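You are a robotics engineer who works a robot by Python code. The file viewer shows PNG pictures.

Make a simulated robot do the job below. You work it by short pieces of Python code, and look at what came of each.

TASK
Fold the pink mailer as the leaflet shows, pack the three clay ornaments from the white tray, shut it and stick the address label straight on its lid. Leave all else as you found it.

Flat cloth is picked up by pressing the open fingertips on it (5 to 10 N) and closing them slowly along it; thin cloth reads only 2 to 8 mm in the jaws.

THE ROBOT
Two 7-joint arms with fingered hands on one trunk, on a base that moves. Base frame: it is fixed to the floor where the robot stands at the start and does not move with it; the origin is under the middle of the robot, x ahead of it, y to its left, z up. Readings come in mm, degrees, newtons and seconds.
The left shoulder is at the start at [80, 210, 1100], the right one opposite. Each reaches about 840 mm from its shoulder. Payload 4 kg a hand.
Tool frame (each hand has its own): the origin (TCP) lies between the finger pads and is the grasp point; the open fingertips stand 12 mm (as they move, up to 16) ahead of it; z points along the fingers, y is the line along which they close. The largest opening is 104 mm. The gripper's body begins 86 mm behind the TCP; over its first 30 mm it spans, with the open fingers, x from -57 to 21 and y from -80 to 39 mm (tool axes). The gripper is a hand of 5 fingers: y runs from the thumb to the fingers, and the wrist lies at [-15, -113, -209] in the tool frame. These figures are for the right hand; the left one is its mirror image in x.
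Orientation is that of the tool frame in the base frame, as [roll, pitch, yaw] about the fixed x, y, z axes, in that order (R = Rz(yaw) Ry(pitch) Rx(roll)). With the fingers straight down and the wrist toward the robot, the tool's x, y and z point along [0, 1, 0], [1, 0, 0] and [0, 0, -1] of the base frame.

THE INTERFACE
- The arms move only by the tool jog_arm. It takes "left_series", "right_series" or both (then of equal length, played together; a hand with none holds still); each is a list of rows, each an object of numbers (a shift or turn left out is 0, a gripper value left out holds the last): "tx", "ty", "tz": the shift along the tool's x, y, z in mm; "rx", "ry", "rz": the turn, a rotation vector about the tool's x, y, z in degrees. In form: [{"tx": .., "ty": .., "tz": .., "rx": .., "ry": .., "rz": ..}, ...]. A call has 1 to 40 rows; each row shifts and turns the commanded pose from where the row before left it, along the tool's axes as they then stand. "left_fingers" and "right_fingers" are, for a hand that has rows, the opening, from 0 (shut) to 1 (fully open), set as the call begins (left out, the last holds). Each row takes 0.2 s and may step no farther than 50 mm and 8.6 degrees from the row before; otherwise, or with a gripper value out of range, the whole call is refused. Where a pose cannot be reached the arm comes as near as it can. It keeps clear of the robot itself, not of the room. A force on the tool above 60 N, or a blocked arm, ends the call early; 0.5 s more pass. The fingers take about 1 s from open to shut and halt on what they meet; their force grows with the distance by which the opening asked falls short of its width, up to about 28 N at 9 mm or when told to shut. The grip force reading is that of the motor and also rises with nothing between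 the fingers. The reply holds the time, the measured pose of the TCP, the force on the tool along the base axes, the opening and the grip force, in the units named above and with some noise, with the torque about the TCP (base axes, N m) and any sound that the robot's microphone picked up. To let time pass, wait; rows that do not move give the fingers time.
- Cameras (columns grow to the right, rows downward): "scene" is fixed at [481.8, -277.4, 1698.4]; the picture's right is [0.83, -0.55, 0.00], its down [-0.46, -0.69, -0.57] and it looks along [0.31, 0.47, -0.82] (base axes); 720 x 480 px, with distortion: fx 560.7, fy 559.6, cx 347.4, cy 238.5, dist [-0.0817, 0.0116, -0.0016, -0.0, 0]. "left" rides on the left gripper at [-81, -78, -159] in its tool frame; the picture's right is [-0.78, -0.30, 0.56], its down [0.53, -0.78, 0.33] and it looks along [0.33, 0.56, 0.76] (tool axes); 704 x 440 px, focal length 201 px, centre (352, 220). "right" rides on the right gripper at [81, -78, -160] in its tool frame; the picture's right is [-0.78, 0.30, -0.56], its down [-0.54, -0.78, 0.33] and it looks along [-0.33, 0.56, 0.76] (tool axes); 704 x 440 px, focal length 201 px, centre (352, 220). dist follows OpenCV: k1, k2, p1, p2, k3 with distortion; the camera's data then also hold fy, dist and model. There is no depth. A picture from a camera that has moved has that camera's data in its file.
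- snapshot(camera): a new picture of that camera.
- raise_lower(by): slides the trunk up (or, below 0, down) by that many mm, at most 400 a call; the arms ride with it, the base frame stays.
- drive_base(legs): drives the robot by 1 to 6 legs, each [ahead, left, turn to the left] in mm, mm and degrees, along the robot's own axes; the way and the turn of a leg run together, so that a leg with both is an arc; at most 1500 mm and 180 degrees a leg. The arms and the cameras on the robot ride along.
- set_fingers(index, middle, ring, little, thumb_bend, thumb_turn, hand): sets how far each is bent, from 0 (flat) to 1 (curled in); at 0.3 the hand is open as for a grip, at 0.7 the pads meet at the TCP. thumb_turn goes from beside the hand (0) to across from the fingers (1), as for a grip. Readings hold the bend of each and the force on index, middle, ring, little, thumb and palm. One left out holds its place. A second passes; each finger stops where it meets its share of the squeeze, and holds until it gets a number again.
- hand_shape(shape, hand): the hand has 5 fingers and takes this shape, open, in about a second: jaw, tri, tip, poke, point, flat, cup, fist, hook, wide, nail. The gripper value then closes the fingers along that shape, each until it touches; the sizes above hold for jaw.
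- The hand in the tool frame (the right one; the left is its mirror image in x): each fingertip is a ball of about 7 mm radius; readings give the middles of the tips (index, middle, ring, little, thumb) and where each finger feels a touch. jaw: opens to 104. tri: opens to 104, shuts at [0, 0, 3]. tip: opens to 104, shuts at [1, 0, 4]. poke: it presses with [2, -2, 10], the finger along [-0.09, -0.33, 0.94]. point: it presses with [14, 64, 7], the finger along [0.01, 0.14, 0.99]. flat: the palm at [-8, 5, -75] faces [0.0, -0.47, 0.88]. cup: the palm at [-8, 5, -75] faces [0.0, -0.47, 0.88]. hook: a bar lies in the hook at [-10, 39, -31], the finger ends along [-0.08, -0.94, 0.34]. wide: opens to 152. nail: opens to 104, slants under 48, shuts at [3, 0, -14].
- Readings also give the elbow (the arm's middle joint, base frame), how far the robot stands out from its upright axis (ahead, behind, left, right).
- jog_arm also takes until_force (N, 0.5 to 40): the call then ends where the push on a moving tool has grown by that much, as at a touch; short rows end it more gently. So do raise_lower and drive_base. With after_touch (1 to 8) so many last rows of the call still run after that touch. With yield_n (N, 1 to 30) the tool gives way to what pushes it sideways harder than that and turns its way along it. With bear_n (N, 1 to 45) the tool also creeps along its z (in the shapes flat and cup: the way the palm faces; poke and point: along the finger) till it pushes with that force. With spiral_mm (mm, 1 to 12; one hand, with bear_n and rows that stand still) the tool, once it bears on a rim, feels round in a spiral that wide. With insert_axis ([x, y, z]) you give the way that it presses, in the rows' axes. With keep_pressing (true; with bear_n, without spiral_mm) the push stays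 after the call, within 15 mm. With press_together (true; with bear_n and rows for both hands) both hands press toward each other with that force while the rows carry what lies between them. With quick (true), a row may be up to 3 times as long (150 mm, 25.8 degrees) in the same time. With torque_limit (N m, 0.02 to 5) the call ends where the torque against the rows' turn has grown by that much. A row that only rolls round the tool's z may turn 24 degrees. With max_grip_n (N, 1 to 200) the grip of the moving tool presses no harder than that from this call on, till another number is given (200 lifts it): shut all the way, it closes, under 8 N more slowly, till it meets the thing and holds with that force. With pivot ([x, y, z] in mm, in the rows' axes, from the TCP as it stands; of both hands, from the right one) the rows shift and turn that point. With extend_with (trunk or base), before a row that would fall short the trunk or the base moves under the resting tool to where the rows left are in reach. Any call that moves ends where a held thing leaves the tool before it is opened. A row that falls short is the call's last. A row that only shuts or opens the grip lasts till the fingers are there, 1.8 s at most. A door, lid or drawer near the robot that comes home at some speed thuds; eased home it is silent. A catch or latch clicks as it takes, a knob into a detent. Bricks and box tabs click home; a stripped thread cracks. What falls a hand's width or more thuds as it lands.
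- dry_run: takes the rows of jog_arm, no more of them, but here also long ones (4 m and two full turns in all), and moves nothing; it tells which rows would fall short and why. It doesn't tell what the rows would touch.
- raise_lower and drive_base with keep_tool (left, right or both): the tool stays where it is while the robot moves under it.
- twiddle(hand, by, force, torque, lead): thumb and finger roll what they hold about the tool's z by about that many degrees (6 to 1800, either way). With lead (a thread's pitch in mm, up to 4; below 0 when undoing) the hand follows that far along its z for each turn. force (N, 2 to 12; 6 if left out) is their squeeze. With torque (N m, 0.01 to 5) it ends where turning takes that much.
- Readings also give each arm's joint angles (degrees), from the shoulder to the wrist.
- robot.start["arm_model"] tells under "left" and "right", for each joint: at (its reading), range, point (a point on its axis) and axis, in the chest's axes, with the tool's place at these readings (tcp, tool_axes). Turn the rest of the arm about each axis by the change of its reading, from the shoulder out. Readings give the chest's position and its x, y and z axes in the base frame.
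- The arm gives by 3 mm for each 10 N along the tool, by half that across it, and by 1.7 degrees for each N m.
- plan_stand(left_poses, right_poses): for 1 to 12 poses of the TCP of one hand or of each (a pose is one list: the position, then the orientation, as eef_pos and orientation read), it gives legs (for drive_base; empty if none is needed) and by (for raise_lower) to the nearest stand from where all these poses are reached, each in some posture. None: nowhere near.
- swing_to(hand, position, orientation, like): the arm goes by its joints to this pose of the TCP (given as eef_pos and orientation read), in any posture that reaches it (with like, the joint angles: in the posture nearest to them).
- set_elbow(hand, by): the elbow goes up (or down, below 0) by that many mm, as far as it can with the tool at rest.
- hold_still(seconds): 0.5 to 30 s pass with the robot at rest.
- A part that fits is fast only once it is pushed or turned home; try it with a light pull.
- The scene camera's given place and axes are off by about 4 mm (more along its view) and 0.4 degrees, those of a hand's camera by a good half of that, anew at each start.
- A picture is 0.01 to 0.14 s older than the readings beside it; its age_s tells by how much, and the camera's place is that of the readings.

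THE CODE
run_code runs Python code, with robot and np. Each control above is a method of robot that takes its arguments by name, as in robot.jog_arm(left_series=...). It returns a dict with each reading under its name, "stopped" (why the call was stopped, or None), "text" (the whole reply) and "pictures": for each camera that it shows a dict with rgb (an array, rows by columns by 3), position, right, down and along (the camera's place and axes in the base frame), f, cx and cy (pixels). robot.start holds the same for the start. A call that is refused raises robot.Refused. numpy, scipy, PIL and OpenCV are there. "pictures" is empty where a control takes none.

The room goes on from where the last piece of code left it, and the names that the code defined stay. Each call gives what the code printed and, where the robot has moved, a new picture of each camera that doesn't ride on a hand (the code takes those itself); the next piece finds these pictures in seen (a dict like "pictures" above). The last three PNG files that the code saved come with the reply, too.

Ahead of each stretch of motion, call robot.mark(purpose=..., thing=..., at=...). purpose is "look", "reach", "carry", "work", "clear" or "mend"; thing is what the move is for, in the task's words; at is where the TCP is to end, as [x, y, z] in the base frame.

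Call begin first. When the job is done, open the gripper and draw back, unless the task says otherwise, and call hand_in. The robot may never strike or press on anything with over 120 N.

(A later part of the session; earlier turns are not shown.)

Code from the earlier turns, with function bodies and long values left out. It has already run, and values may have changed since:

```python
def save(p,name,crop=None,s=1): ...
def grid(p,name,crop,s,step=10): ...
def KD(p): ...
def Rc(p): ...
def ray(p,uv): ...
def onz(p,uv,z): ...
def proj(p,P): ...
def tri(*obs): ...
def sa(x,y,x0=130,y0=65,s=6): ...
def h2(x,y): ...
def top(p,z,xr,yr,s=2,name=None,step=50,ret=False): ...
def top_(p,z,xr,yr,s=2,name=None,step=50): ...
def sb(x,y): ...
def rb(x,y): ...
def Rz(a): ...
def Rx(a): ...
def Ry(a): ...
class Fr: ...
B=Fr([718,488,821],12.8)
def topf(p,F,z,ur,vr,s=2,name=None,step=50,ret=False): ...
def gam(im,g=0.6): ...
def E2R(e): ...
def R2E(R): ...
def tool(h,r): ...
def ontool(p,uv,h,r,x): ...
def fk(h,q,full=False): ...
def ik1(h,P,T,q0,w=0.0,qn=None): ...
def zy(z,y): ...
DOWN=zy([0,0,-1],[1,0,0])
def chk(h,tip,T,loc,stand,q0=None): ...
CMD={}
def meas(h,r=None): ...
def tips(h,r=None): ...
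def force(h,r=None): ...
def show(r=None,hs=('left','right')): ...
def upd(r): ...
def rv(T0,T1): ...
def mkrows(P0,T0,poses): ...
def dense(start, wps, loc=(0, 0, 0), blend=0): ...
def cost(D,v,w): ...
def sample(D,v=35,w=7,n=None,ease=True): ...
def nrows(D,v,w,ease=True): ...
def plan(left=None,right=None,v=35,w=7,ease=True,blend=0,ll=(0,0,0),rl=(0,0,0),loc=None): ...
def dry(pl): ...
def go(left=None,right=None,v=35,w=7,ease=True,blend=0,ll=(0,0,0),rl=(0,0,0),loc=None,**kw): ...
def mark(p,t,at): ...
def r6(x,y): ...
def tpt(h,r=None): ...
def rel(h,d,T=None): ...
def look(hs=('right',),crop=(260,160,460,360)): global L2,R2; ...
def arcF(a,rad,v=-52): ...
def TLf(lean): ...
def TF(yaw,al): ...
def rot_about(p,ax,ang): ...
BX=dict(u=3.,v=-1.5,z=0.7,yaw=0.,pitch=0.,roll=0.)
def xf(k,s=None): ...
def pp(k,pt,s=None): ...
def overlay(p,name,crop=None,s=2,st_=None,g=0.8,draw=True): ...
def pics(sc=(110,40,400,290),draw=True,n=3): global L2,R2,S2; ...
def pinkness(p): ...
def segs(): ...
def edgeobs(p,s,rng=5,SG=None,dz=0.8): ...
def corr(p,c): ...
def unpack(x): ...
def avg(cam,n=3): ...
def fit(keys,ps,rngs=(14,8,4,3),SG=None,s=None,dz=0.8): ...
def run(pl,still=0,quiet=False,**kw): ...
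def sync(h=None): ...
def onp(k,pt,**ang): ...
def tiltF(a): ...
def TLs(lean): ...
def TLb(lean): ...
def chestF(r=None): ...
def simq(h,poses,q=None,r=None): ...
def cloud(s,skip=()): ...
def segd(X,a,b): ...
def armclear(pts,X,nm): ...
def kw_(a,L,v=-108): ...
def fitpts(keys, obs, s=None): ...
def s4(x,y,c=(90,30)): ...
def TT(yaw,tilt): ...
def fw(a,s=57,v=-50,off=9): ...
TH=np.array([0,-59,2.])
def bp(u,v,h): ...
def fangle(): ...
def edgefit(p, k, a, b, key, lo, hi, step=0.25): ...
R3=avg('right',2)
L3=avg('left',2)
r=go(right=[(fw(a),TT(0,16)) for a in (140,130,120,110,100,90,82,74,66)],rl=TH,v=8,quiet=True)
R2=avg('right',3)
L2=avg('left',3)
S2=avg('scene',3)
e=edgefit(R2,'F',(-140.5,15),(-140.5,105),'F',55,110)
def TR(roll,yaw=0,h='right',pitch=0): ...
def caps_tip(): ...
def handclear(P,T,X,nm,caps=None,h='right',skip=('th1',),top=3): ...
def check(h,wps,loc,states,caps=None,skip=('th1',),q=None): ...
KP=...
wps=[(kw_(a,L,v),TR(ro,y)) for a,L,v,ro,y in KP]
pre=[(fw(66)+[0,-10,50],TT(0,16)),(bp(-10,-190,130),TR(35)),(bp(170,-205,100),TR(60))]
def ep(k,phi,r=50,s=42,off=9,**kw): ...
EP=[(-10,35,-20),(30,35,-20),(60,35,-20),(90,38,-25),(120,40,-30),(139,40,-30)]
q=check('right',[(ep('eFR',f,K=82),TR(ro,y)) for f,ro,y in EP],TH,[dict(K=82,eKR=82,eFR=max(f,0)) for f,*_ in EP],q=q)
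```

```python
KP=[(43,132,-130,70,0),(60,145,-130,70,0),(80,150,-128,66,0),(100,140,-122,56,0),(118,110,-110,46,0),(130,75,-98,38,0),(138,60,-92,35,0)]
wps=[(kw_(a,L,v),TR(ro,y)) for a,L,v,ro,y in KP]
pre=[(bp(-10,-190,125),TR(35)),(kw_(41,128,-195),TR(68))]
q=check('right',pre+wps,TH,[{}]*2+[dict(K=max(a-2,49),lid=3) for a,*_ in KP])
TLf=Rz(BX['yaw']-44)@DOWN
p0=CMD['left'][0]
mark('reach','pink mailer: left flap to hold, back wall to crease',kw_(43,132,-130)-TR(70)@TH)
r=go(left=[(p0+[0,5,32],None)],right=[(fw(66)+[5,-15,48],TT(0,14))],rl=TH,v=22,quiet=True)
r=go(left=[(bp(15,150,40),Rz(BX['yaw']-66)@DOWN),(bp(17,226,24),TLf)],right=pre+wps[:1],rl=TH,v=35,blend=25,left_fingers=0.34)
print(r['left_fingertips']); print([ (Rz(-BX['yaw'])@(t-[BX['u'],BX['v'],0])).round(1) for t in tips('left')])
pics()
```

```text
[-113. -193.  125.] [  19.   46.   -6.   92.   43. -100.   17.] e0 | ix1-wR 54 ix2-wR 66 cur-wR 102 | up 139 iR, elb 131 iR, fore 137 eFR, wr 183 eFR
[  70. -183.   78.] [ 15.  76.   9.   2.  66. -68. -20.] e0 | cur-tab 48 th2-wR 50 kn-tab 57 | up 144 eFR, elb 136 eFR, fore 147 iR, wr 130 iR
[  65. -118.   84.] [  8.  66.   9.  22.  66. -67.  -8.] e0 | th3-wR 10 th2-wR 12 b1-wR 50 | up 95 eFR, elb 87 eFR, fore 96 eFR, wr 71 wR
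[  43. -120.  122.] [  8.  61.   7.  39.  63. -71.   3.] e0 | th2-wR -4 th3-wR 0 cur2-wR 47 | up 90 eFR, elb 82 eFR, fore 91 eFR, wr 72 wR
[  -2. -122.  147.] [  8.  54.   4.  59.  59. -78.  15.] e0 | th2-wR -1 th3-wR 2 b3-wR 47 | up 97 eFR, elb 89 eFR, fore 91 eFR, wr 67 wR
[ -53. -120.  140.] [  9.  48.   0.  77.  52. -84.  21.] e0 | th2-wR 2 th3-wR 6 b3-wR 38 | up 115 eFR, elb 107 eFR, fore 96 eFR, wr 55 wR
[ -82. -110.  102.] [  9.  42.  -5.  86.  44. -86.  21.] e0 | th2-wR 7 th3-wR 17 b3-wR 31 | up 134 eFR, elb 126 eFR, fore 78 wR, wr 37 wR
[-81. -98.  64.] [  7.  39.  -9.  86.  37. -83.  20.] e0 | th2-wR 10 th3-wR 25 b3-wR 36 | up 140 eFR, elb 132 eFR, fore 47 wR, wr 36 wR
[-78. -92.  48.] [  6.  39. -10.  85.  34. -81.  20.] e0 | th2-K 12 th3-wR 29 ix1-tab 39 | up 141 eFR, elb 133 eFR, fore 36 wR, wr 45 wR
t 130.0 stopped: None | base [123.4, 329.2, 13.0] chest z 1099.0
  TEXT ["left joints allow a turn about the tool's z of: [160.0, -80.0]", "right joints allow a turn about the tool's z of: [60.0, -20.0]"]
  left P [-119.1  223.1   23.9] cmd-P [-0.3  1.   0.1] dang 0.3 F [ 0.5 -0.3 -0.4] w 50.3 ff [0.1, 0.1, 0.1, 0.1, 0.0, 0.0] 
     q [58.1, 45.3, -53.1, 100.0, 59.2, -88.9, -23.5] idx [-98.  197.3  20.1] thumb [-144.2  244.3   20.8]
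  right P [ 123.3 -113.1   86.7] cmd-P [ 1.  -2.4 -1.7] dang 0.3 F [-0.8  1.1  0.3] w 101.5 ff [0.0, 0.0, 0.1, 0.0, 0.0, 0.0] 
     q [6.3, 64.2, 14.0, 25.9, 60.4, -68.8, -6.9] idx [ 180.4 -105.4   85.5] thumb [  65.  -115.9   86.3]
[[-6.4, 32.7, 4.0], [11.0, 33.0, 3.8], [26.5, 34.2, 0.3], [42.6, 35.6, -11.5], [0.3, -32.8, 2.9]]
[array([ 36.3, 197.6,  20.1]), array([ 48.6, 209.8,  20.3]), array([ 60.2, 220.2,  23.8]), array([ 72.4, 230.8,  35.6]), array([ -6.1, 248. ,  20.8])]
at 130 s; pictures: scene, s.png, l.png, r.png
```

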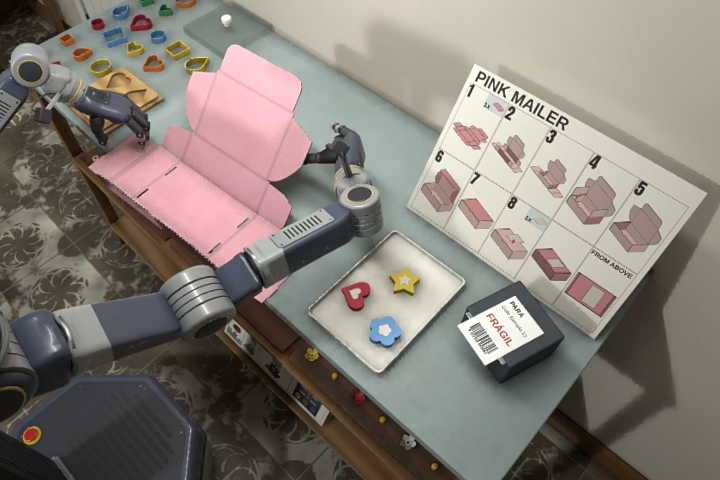

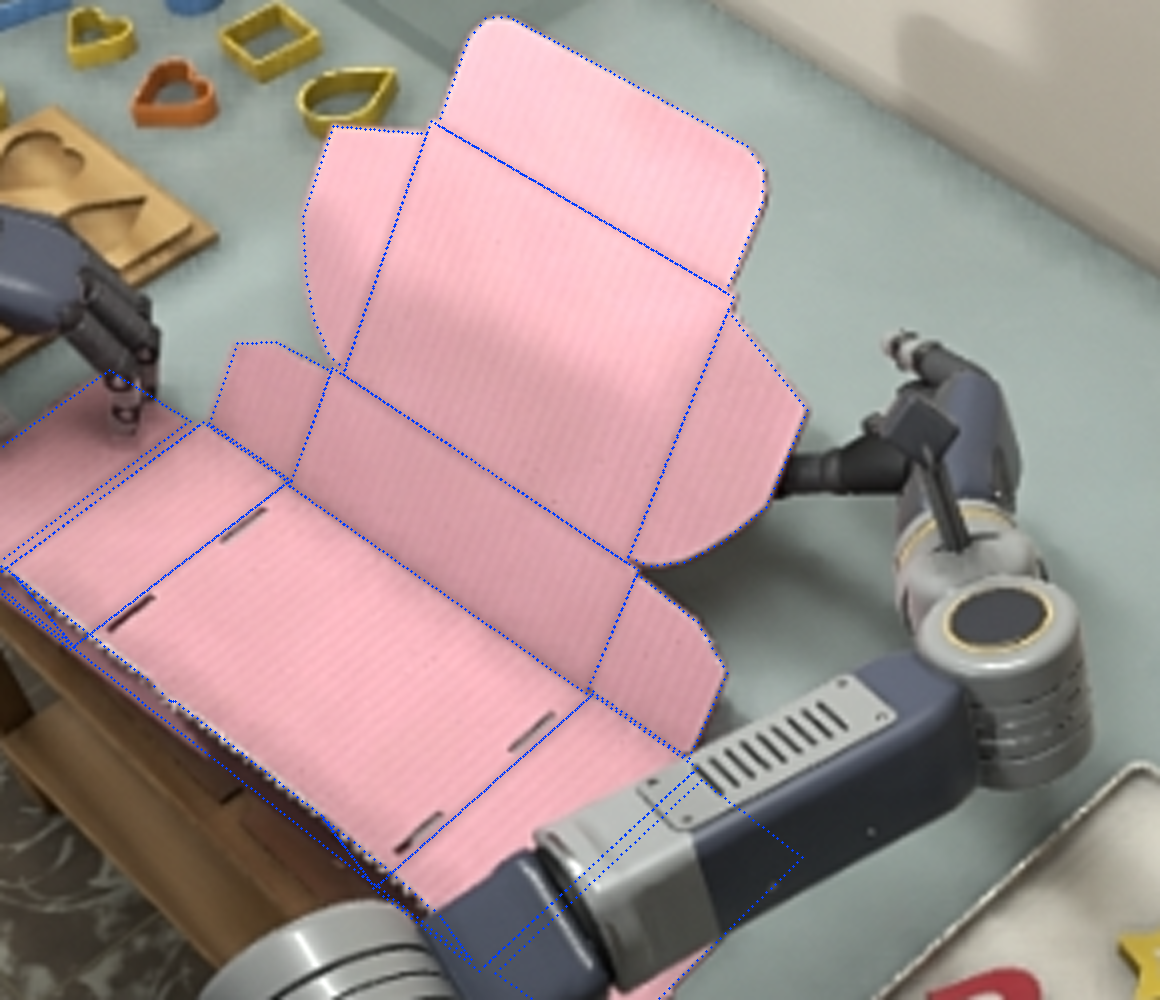

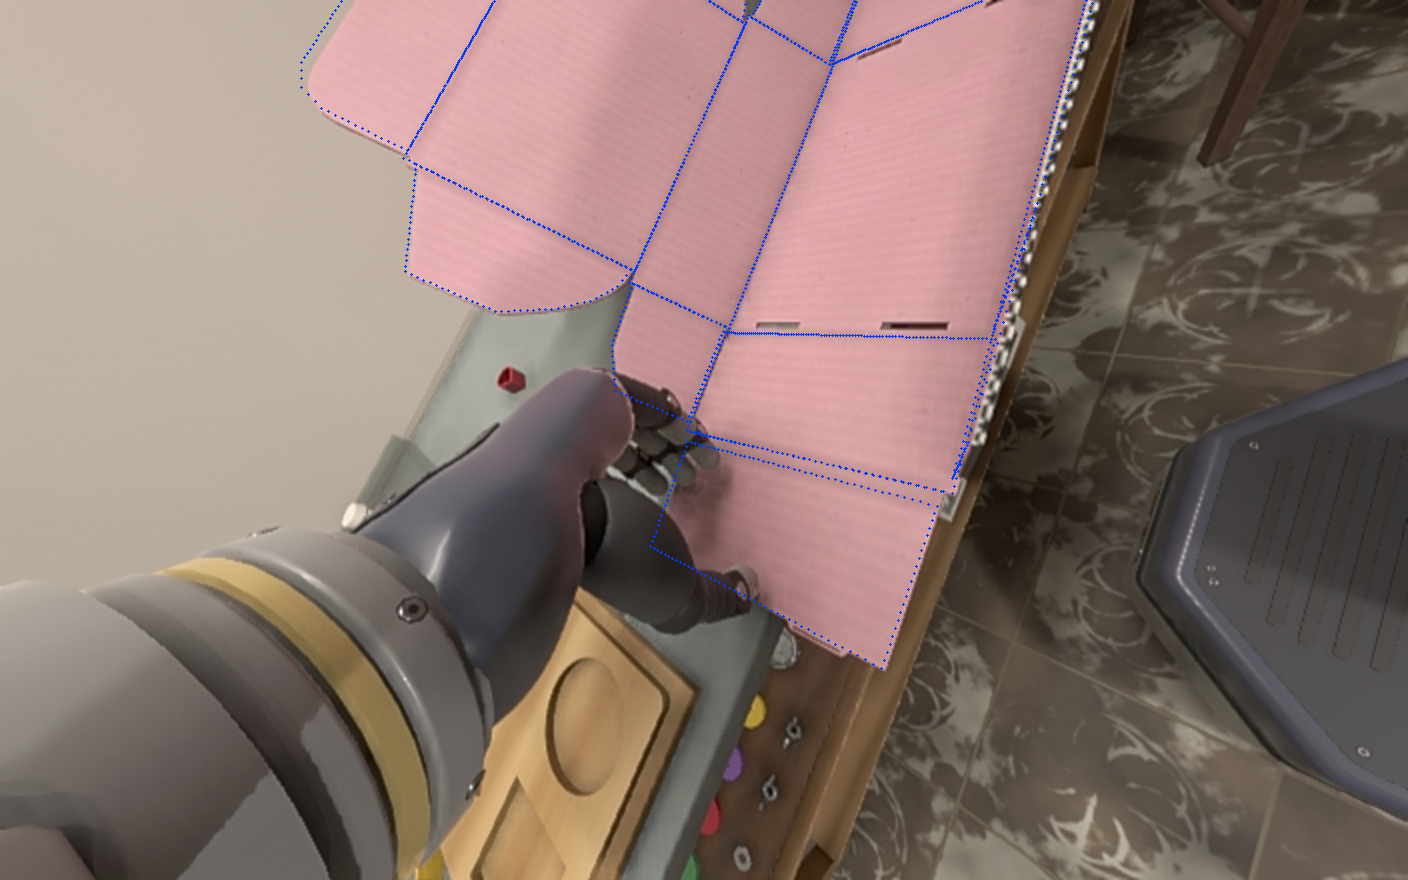

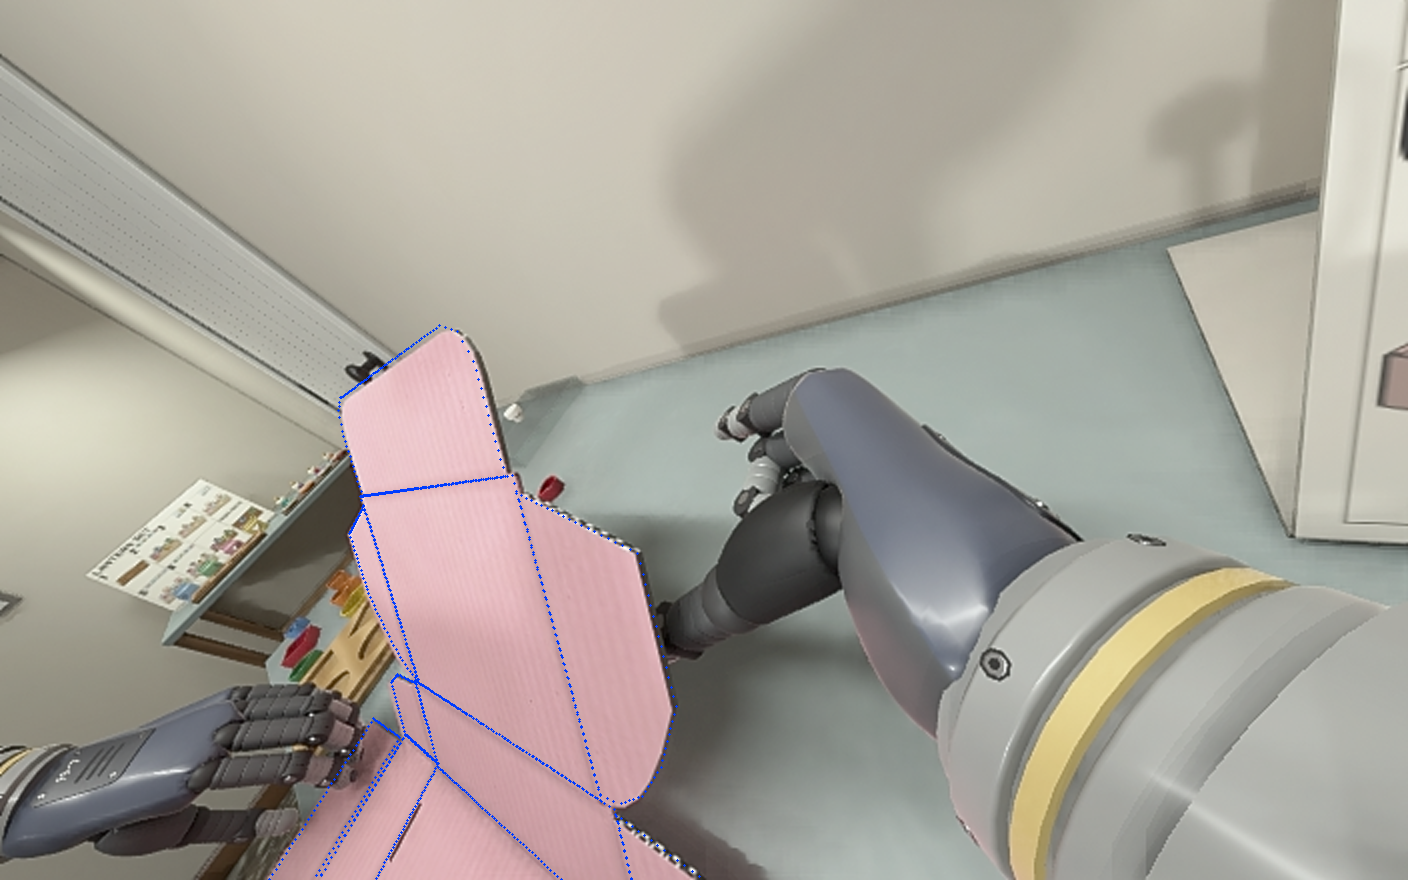

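```python
mark('work','pink mailer: crease the back wall',wps[-1][0]-wps[-1][1]@TH)
p0=CMD['left'][0]
r=go(left=[(p0+[0,-1,-23],None)],v=12,quiet=True); print(force('left'),r['left_finger forces'],tips('left')[[0,1,4]])
r=go(right=wps[1:5],rl=TH,v=16,blend=10)
BX.update(K=113,lid=4)
S2=avg('scene');L2=avg('left');R2=avg('right')
fit(['u','v','yaw','K','lid'],[S2,R2,L2],rngs=(20,14,8,4,3))
pics(sc=(70,30,360,310)); show(r,['left'])
```

```text
[-1.6  0.3 29.3] [4.4, 4.4, 0.1, 0.1, 20.6, 0.0] [[ -97.1  196.9    9.1]
 [ -86.2  210.6   10.5]
 [-145.   243.9    9.1]]
t 134.9 stopped: None | base [123.4, 329.2, 13.0] chest z 1098.7
  TEXT ['left_touch: [[-10.5, 37.0, 12.6], [6.7, 29.4, 12.3], -, -, [-4.3, -37.6, 11.8]]', 'right_touch: [-, -, -, -, [-5.6, -66.4, 7.7]]', "right joints allow a turn about the tool's z of: [130.0, -110.0]"]
  right P [ -25.  -105.8  105.3] cmd-P [ 1.8 -0.9 -1.7] dang 0.3 F [0.9 0.7 1.7] w 94.9 ff [0.1, 0.0, 0.0, 0.0, 1.3, 0.1] 
     q [5.6, 41.5, 0.7, 86.5, 42.2, -87.8, 19.8] idx [ 32.1 -98.7 102.9] thumb [ -83.8 -110.6  103.5]
fit {'u': -119.6, 'v': -2.6, 'yaw': 4.5, 'K': 118.0, 'lid': 0.2} [38, 26, 6] rms 1.03
t 134.9 stopped: None | base [123.4, 329.2, 13.0] chest z 1098.7
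  TEXT ['left_touch: [[-10.5, 37.0, 12.6], [6.7, 29.4, 12.3], -, -, [-4.3, -37.6, 11.8]]', 'right_touch: [-, -, -, -, [-5.6, -66.4, 7.7]]', "right joints allow a turn about the tool's z of: [130.0, -110.0]"]
  left P [-117.6  222.6   13.6] cmd-P [ -1.8   0.6 -12.6] dang 0.7 F [-0.4  1.4 31.1] w 51.9 ff [9.5, 2.3, 0.1, 0.0, 18.6, 0.0] 
     q [57.9, 44.1, -53.6, 99.1, 57.9, -87.6, -24.6] idx [-94.6 196.4   8.8] thumb [-143.7  244.8   10.2]
at 139 s; pictures: scene, s.png, l.png, r.png
```

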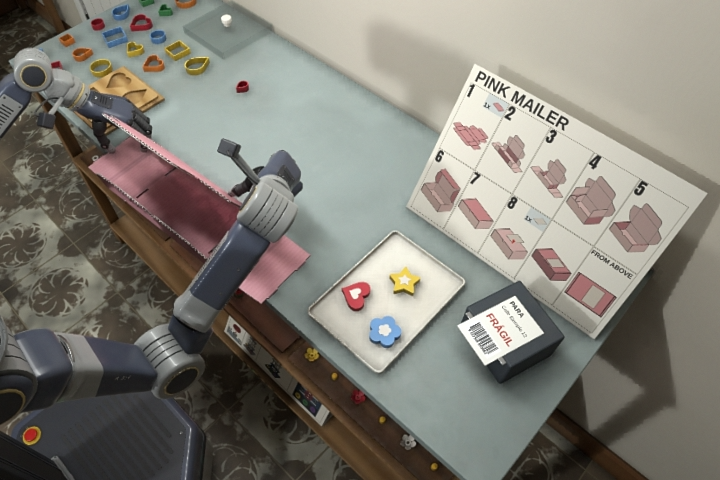

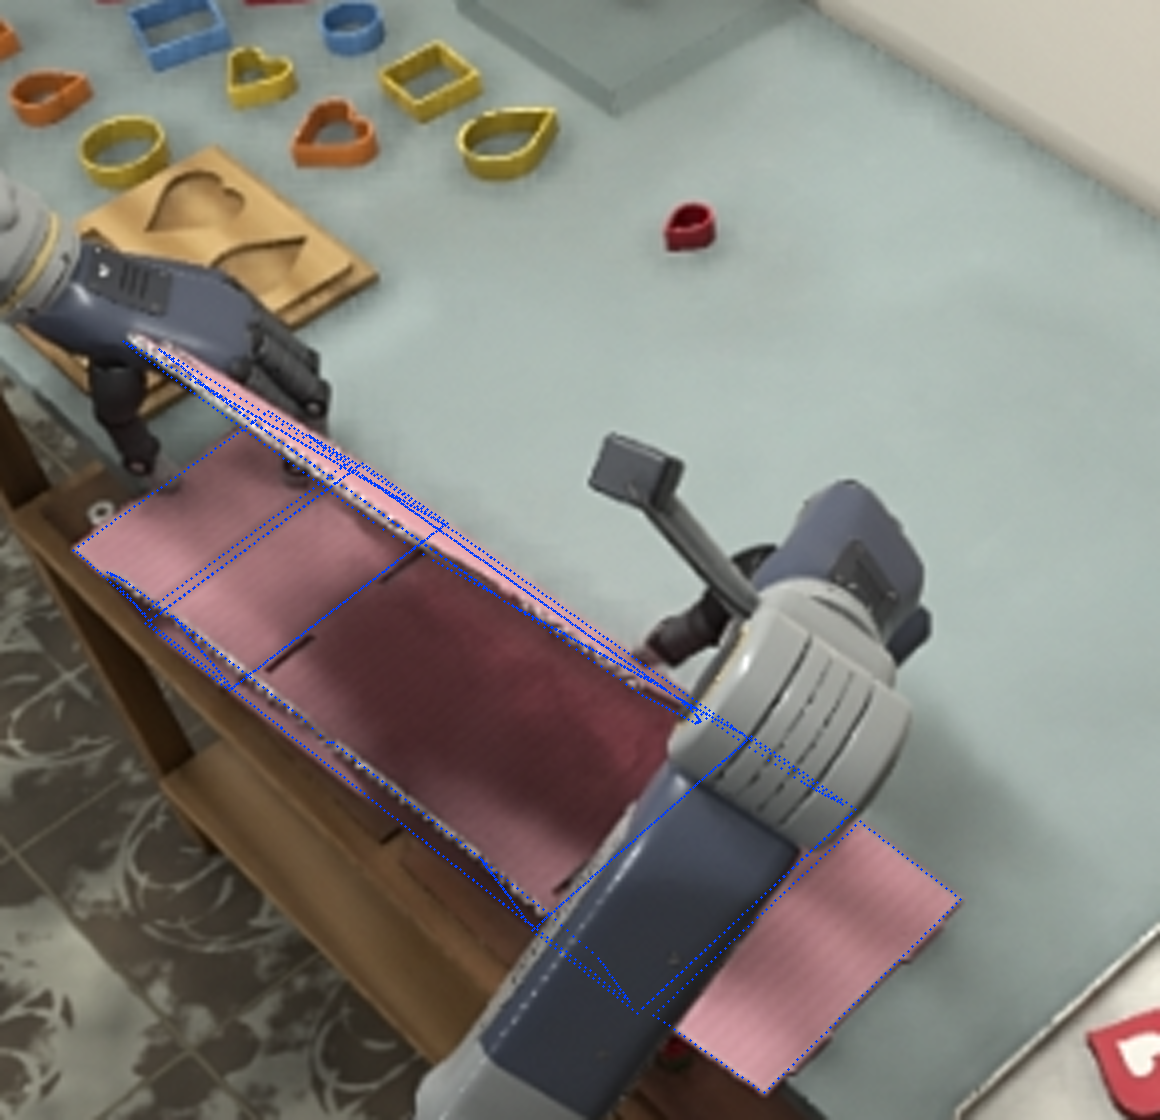

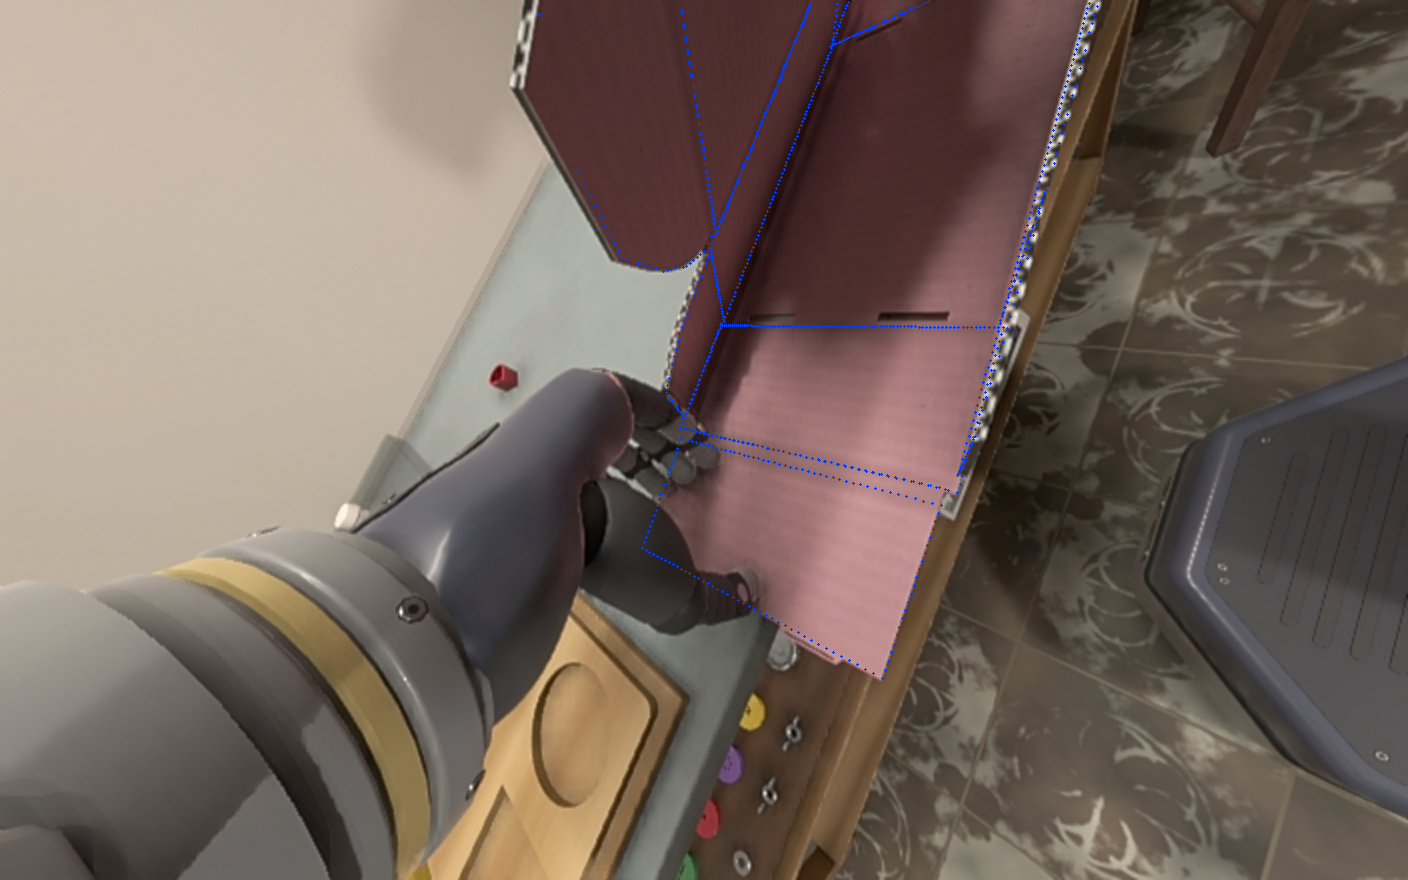

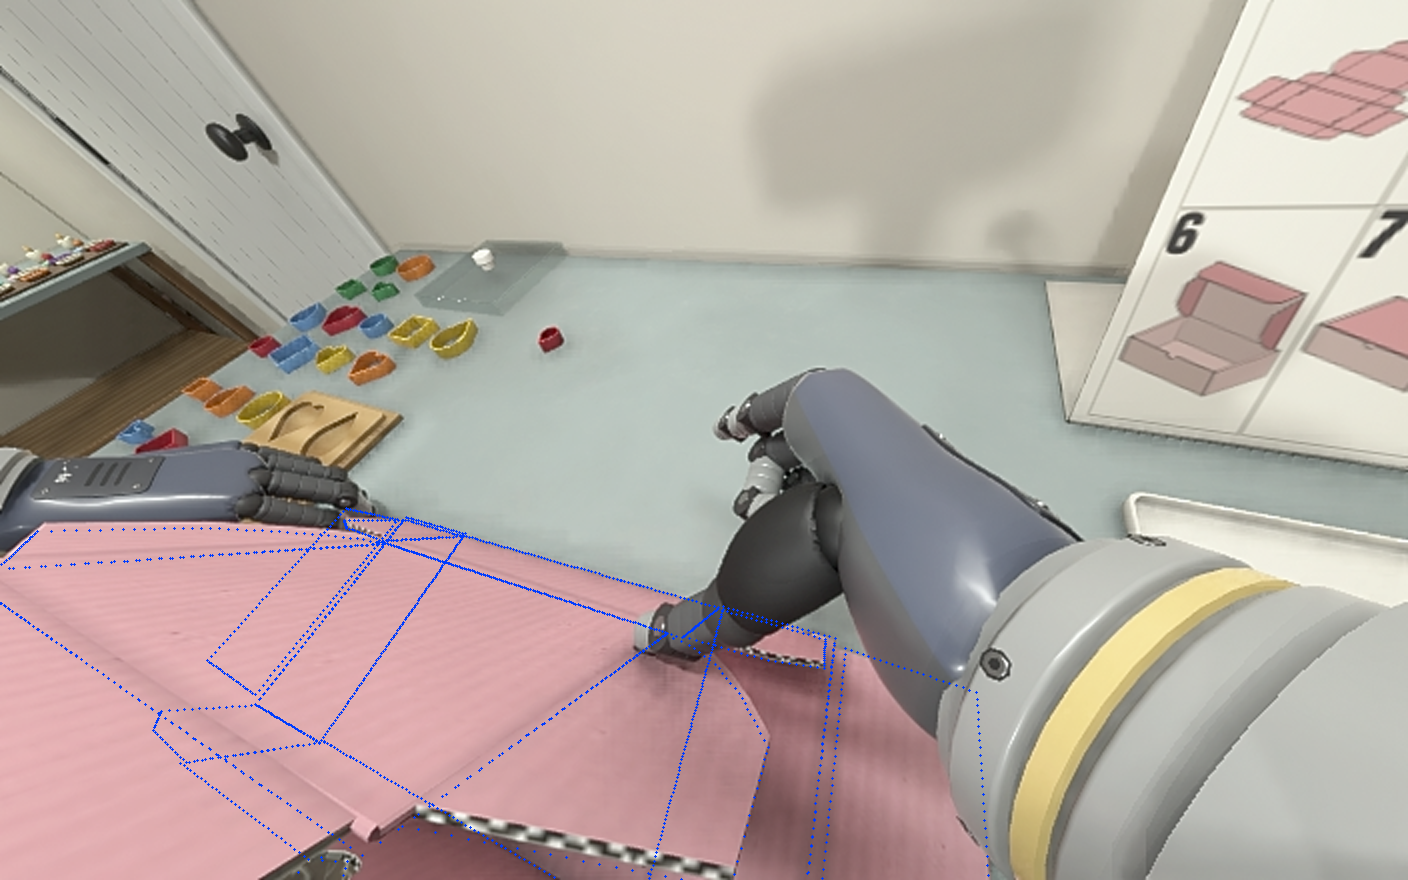

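```python
KP2=[(128,80,-100,39,0),(137,58,-92,35,0)]
r=go(right=[(kw_(a,L,v),TR(ro,y)) for a,L,v,ro,y in KP2],rl=TH,v=12,blend=6,quiet=True); print(force('right'),tips('right')[4])
def kang():
    t=tips('right')[4]; d=Rz(-BX['yaw'])@(t-[BX['u'],BX['v'],0.9]); x=71.5-d[0]; z=d[2]
    r=np.hypot(x,z); return round(180-np.degrees(np.arctan2(z,x))+np.degrees(np.arcsin(8/r)),1), round(r,1)
print(kang())
for a in (146,155):
    r=go(right=[(kw_(a,56,-92),TR(35))],rl=TH,v=10,still=1,quiet=True)
    print(a,kang(),force('right'),r['right_finger forces'],force('left'))
    if np.linalg.norm(force('right'))>12: break
BX.update(K=138,lid=2)
S2=avg('scene');L2=avg('left');R2=avg('right')
fit(['u','v','yaw','K','lid'],[S2,R2,L2],rngs=(14,8,4,3))
pics(sc=(70,30,360,310))
```

```text
[-2.9 -6.3 10.6] [-82.5 -96.2  56.4]
(np.float64(133.7), np.float64(69.5))
146 (np.float64(139.0), np.float64(68.4)) [ 0.2 -6.4 15.9] [0.0, 0.0, 0.0, 0.1, 22.4, 0.1] [-0.5  2.7 29.4]
fit {'u': -119.3, 'v': -3.1, 'yaw': 4.8, 'K': 108.3, 'lid': 49.9} [31, 6, 1] rms 1.36
at 147 s; pictures: scene, s.png, l.png, r.png
```

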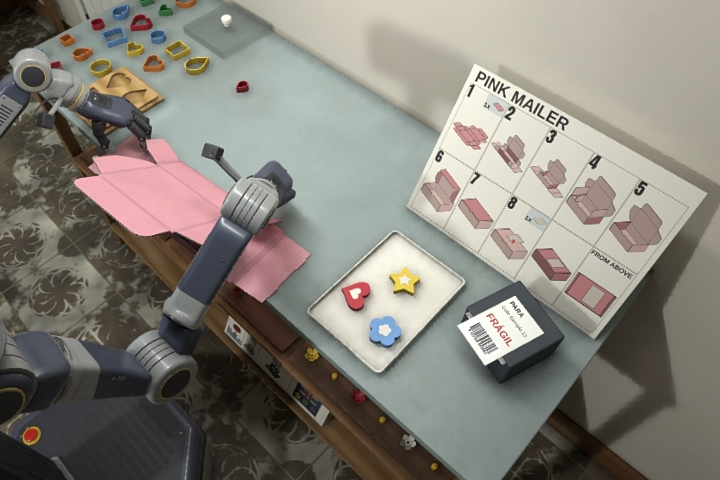

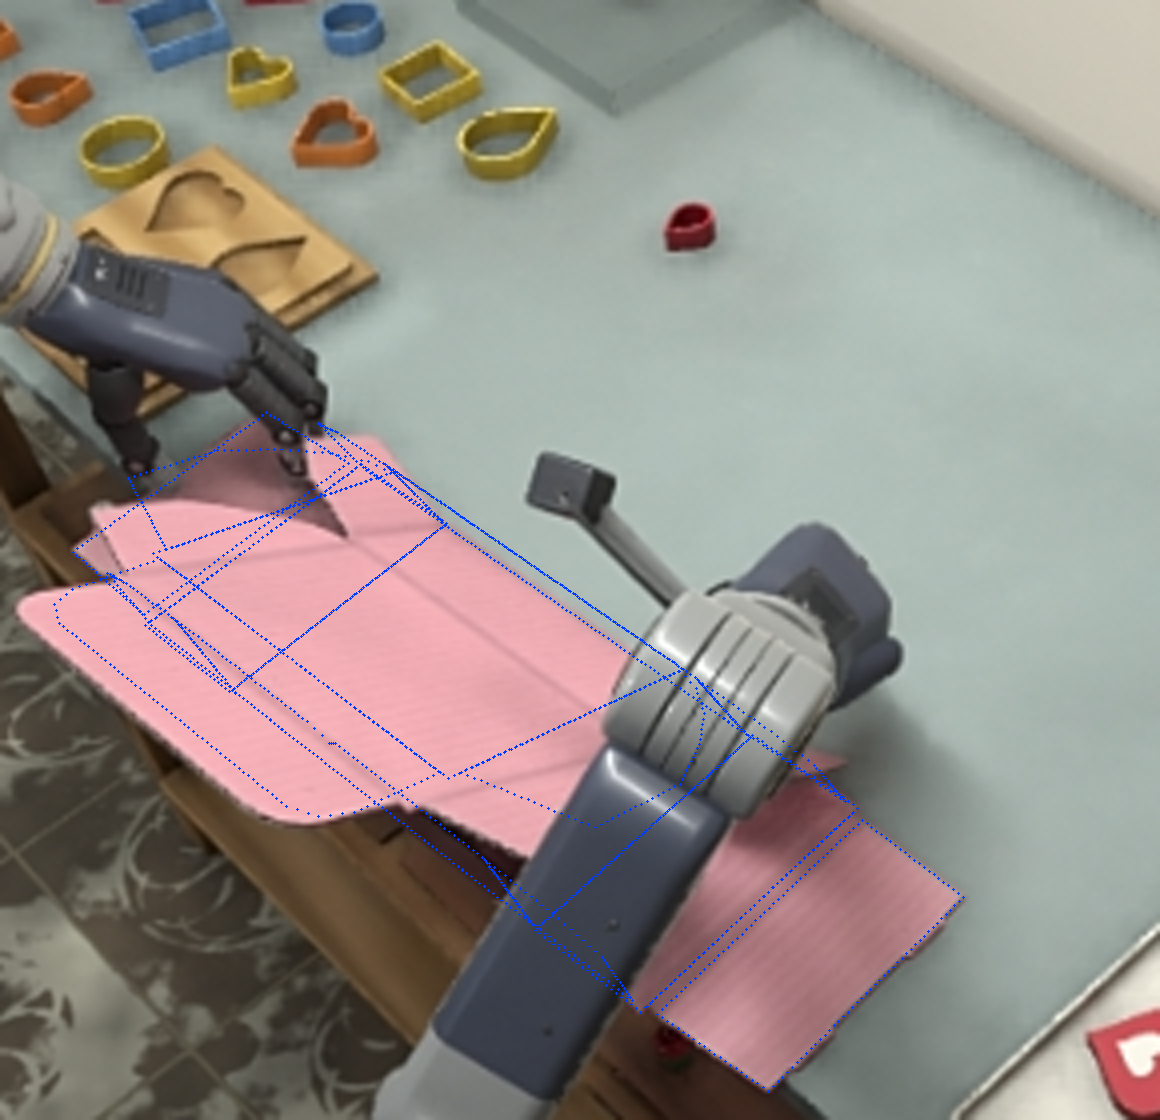

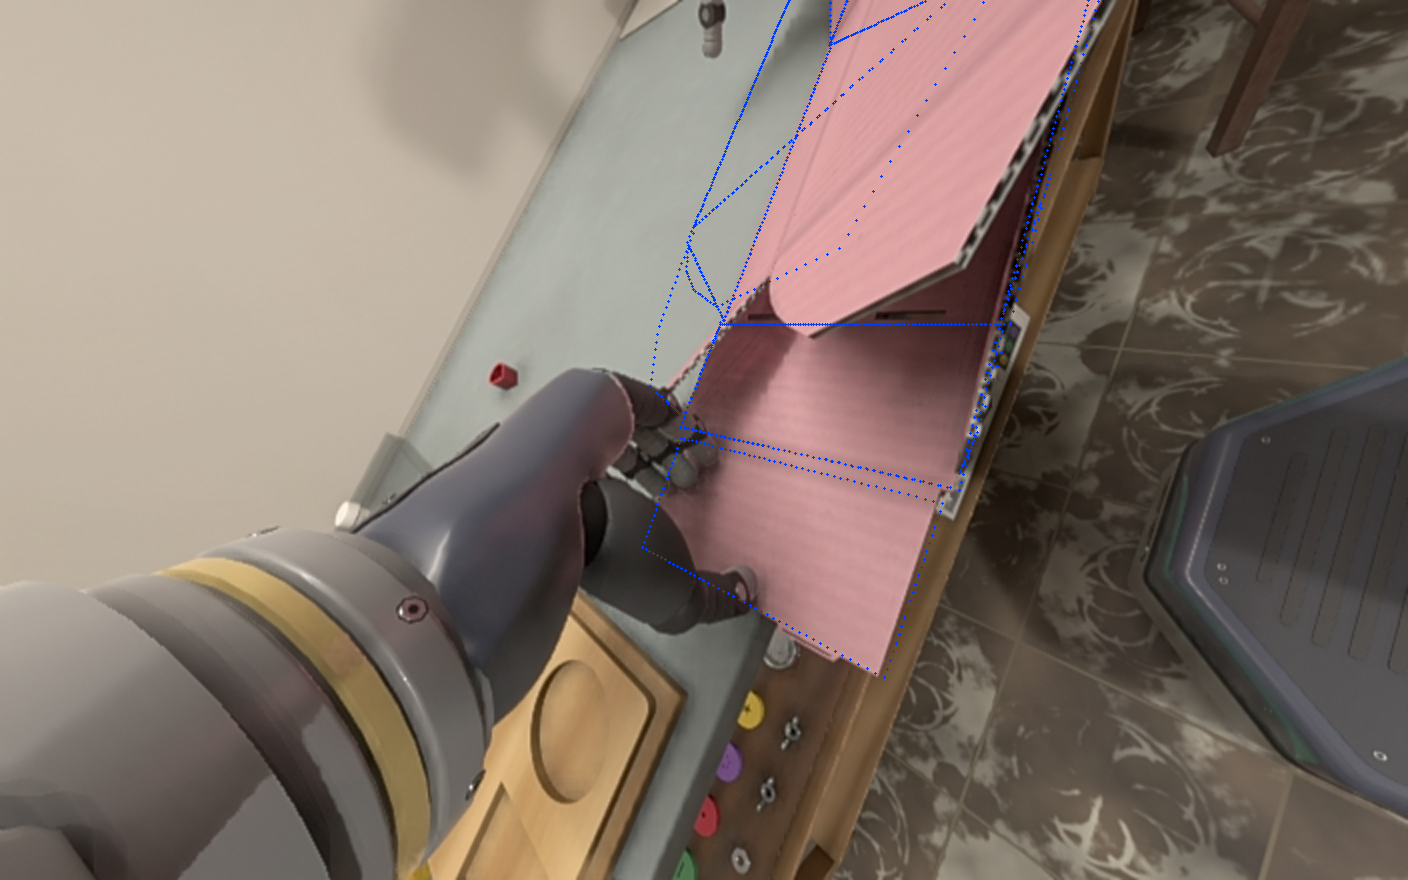

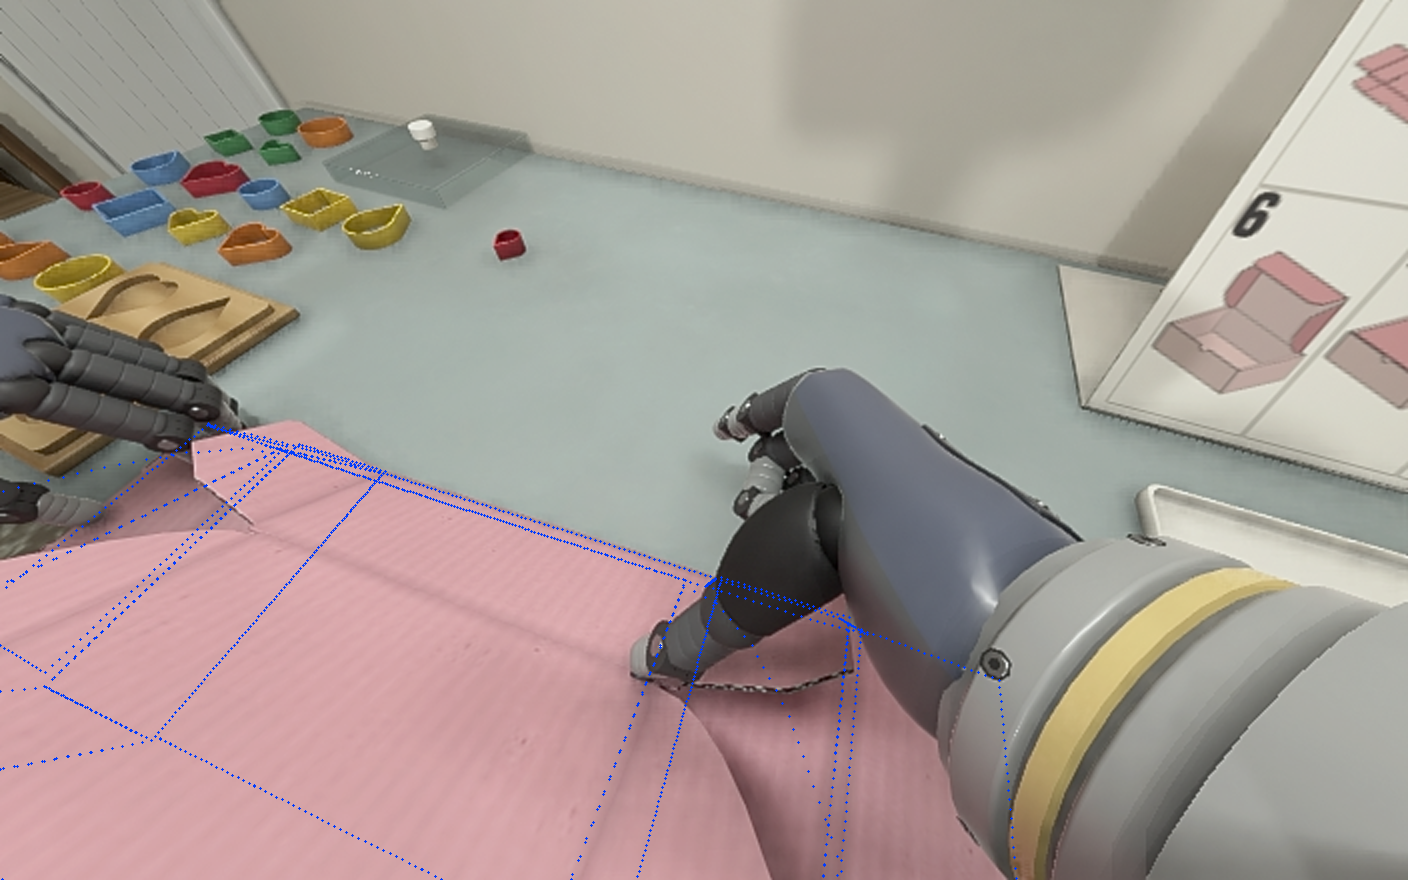

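```python
BX.update(K=138,lid=0,u=-119.2,v=-2.8,yaw=4.6)
KP3=[(135,62,-93,36,0),(120,70,-98,42,0),(105,80,-104,50,0),(92,88,-110,57,0),(80,92,-114,62,0),(66,92,-116,64,0)]
w3=[(kw_(a,L,v),TR(ro,y)) for a,L,v,ro,y in KP3]
q=check('right',w3,TH,[dict(K=max(a-2,78),lid=0) for a,*_ in KP3])
mark('clear','pink mailer: let the back wall come back',w3[-1][0]-w3[-1][1]@TH)
r=go(right=w3,rl=TH,v=7,blend=6)
BX.update(K=78,lid=0)
S2=avg('scene');L2=avg('left');R2=avg('right')
fit(['u','v','yaw','K','lid'],[S2,R2,L2],rngs=(14,8,4,3))
pics(sc=(70,20,360,300))
```

```text
[-78. -93.  51.] [  3.  39.  -5.  84.  33. -82.  18.] e0 | th2-wR 11 th3-wR 26 b3-wR 38 | up 137 eFR, elb 129 eFR, fore 34 wR, wr 37 wR
[-67. -97.  66.] [  4.  41.  -2.  81.  38. -82.  17.] e0 | th2-wR 6 th3-wR 17 b3-wR 21 | up 130 eFR, elb 122 eFR, fore 47 wR, wr 20 wR
[ -52. -102.   81.] [  4.  43.   2.  76.  45. -80.  15.] e0 | th2-wR 0 th3-wR 6 b1-wR 14 | up 122 eFR, elb 114 eFR, fore 70 eFR, wr 24 wR
[ -33. -106.   89.] [  5.  45.   5.  69.  51. -78.  13.] e0 | th2-wR -2 th3-wR -1 b1-wR 20 | up 114 eFR, elb 106 eFR, fore 70 eFR, wr 38 wR
[ -14. -109.   90.] [  5.  48.   7.  61.  55. -76.  10.] e0 | th3-wR -6 th2-wR -4 b1-wR 27 | up 105 eFR, elb 97 eFR, fore 68 eFR, wr 49 wR
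[   7. -109.   81.] [  5.  51.   8.  52.  57. -73.   5.] e0 | th3-wR 16 th2-wR 17 b1-wR 36 | up 97 eFR, elb 89 eFR, fore 65 eFR, wr 52 wR
t 151.4 stopped: None | base [123.4, 329.2, 13.0] chest z 1098.7
  TEXT ['left_touch: [[-9.6, 38.0, 12.0], [6.0, 30.4, 11.4], -, -, [-3.0, -37.4, 10.3]]', "right joints allow a turn about the tool's z of: [90.0, -50.0]"]
  right P [  65.  -103.8   82.8] cmd-P [ 0.8 -2.3 -0.6] dang 0.2 F [0.6 0.9 0.1] w 95.5 ff [0.0, 0.1, 0.1, 0.1, 0.1, 0.1] 
     q [4.6, 50.0, 8.2, 54.6, 56.7, -73.4, 6.0] idx [122.1 -96.2  81.6] thumb [   6.3 -107.8   81.9]
fit {'u': -113.6, 'v': -2.3, 'yaw': 5.7, 'K': 81.3, 'lid': -0.1} [65, 40, 9] rms 0.95
at 155 s; pictures: scene, s.png, l.png, r.png
```

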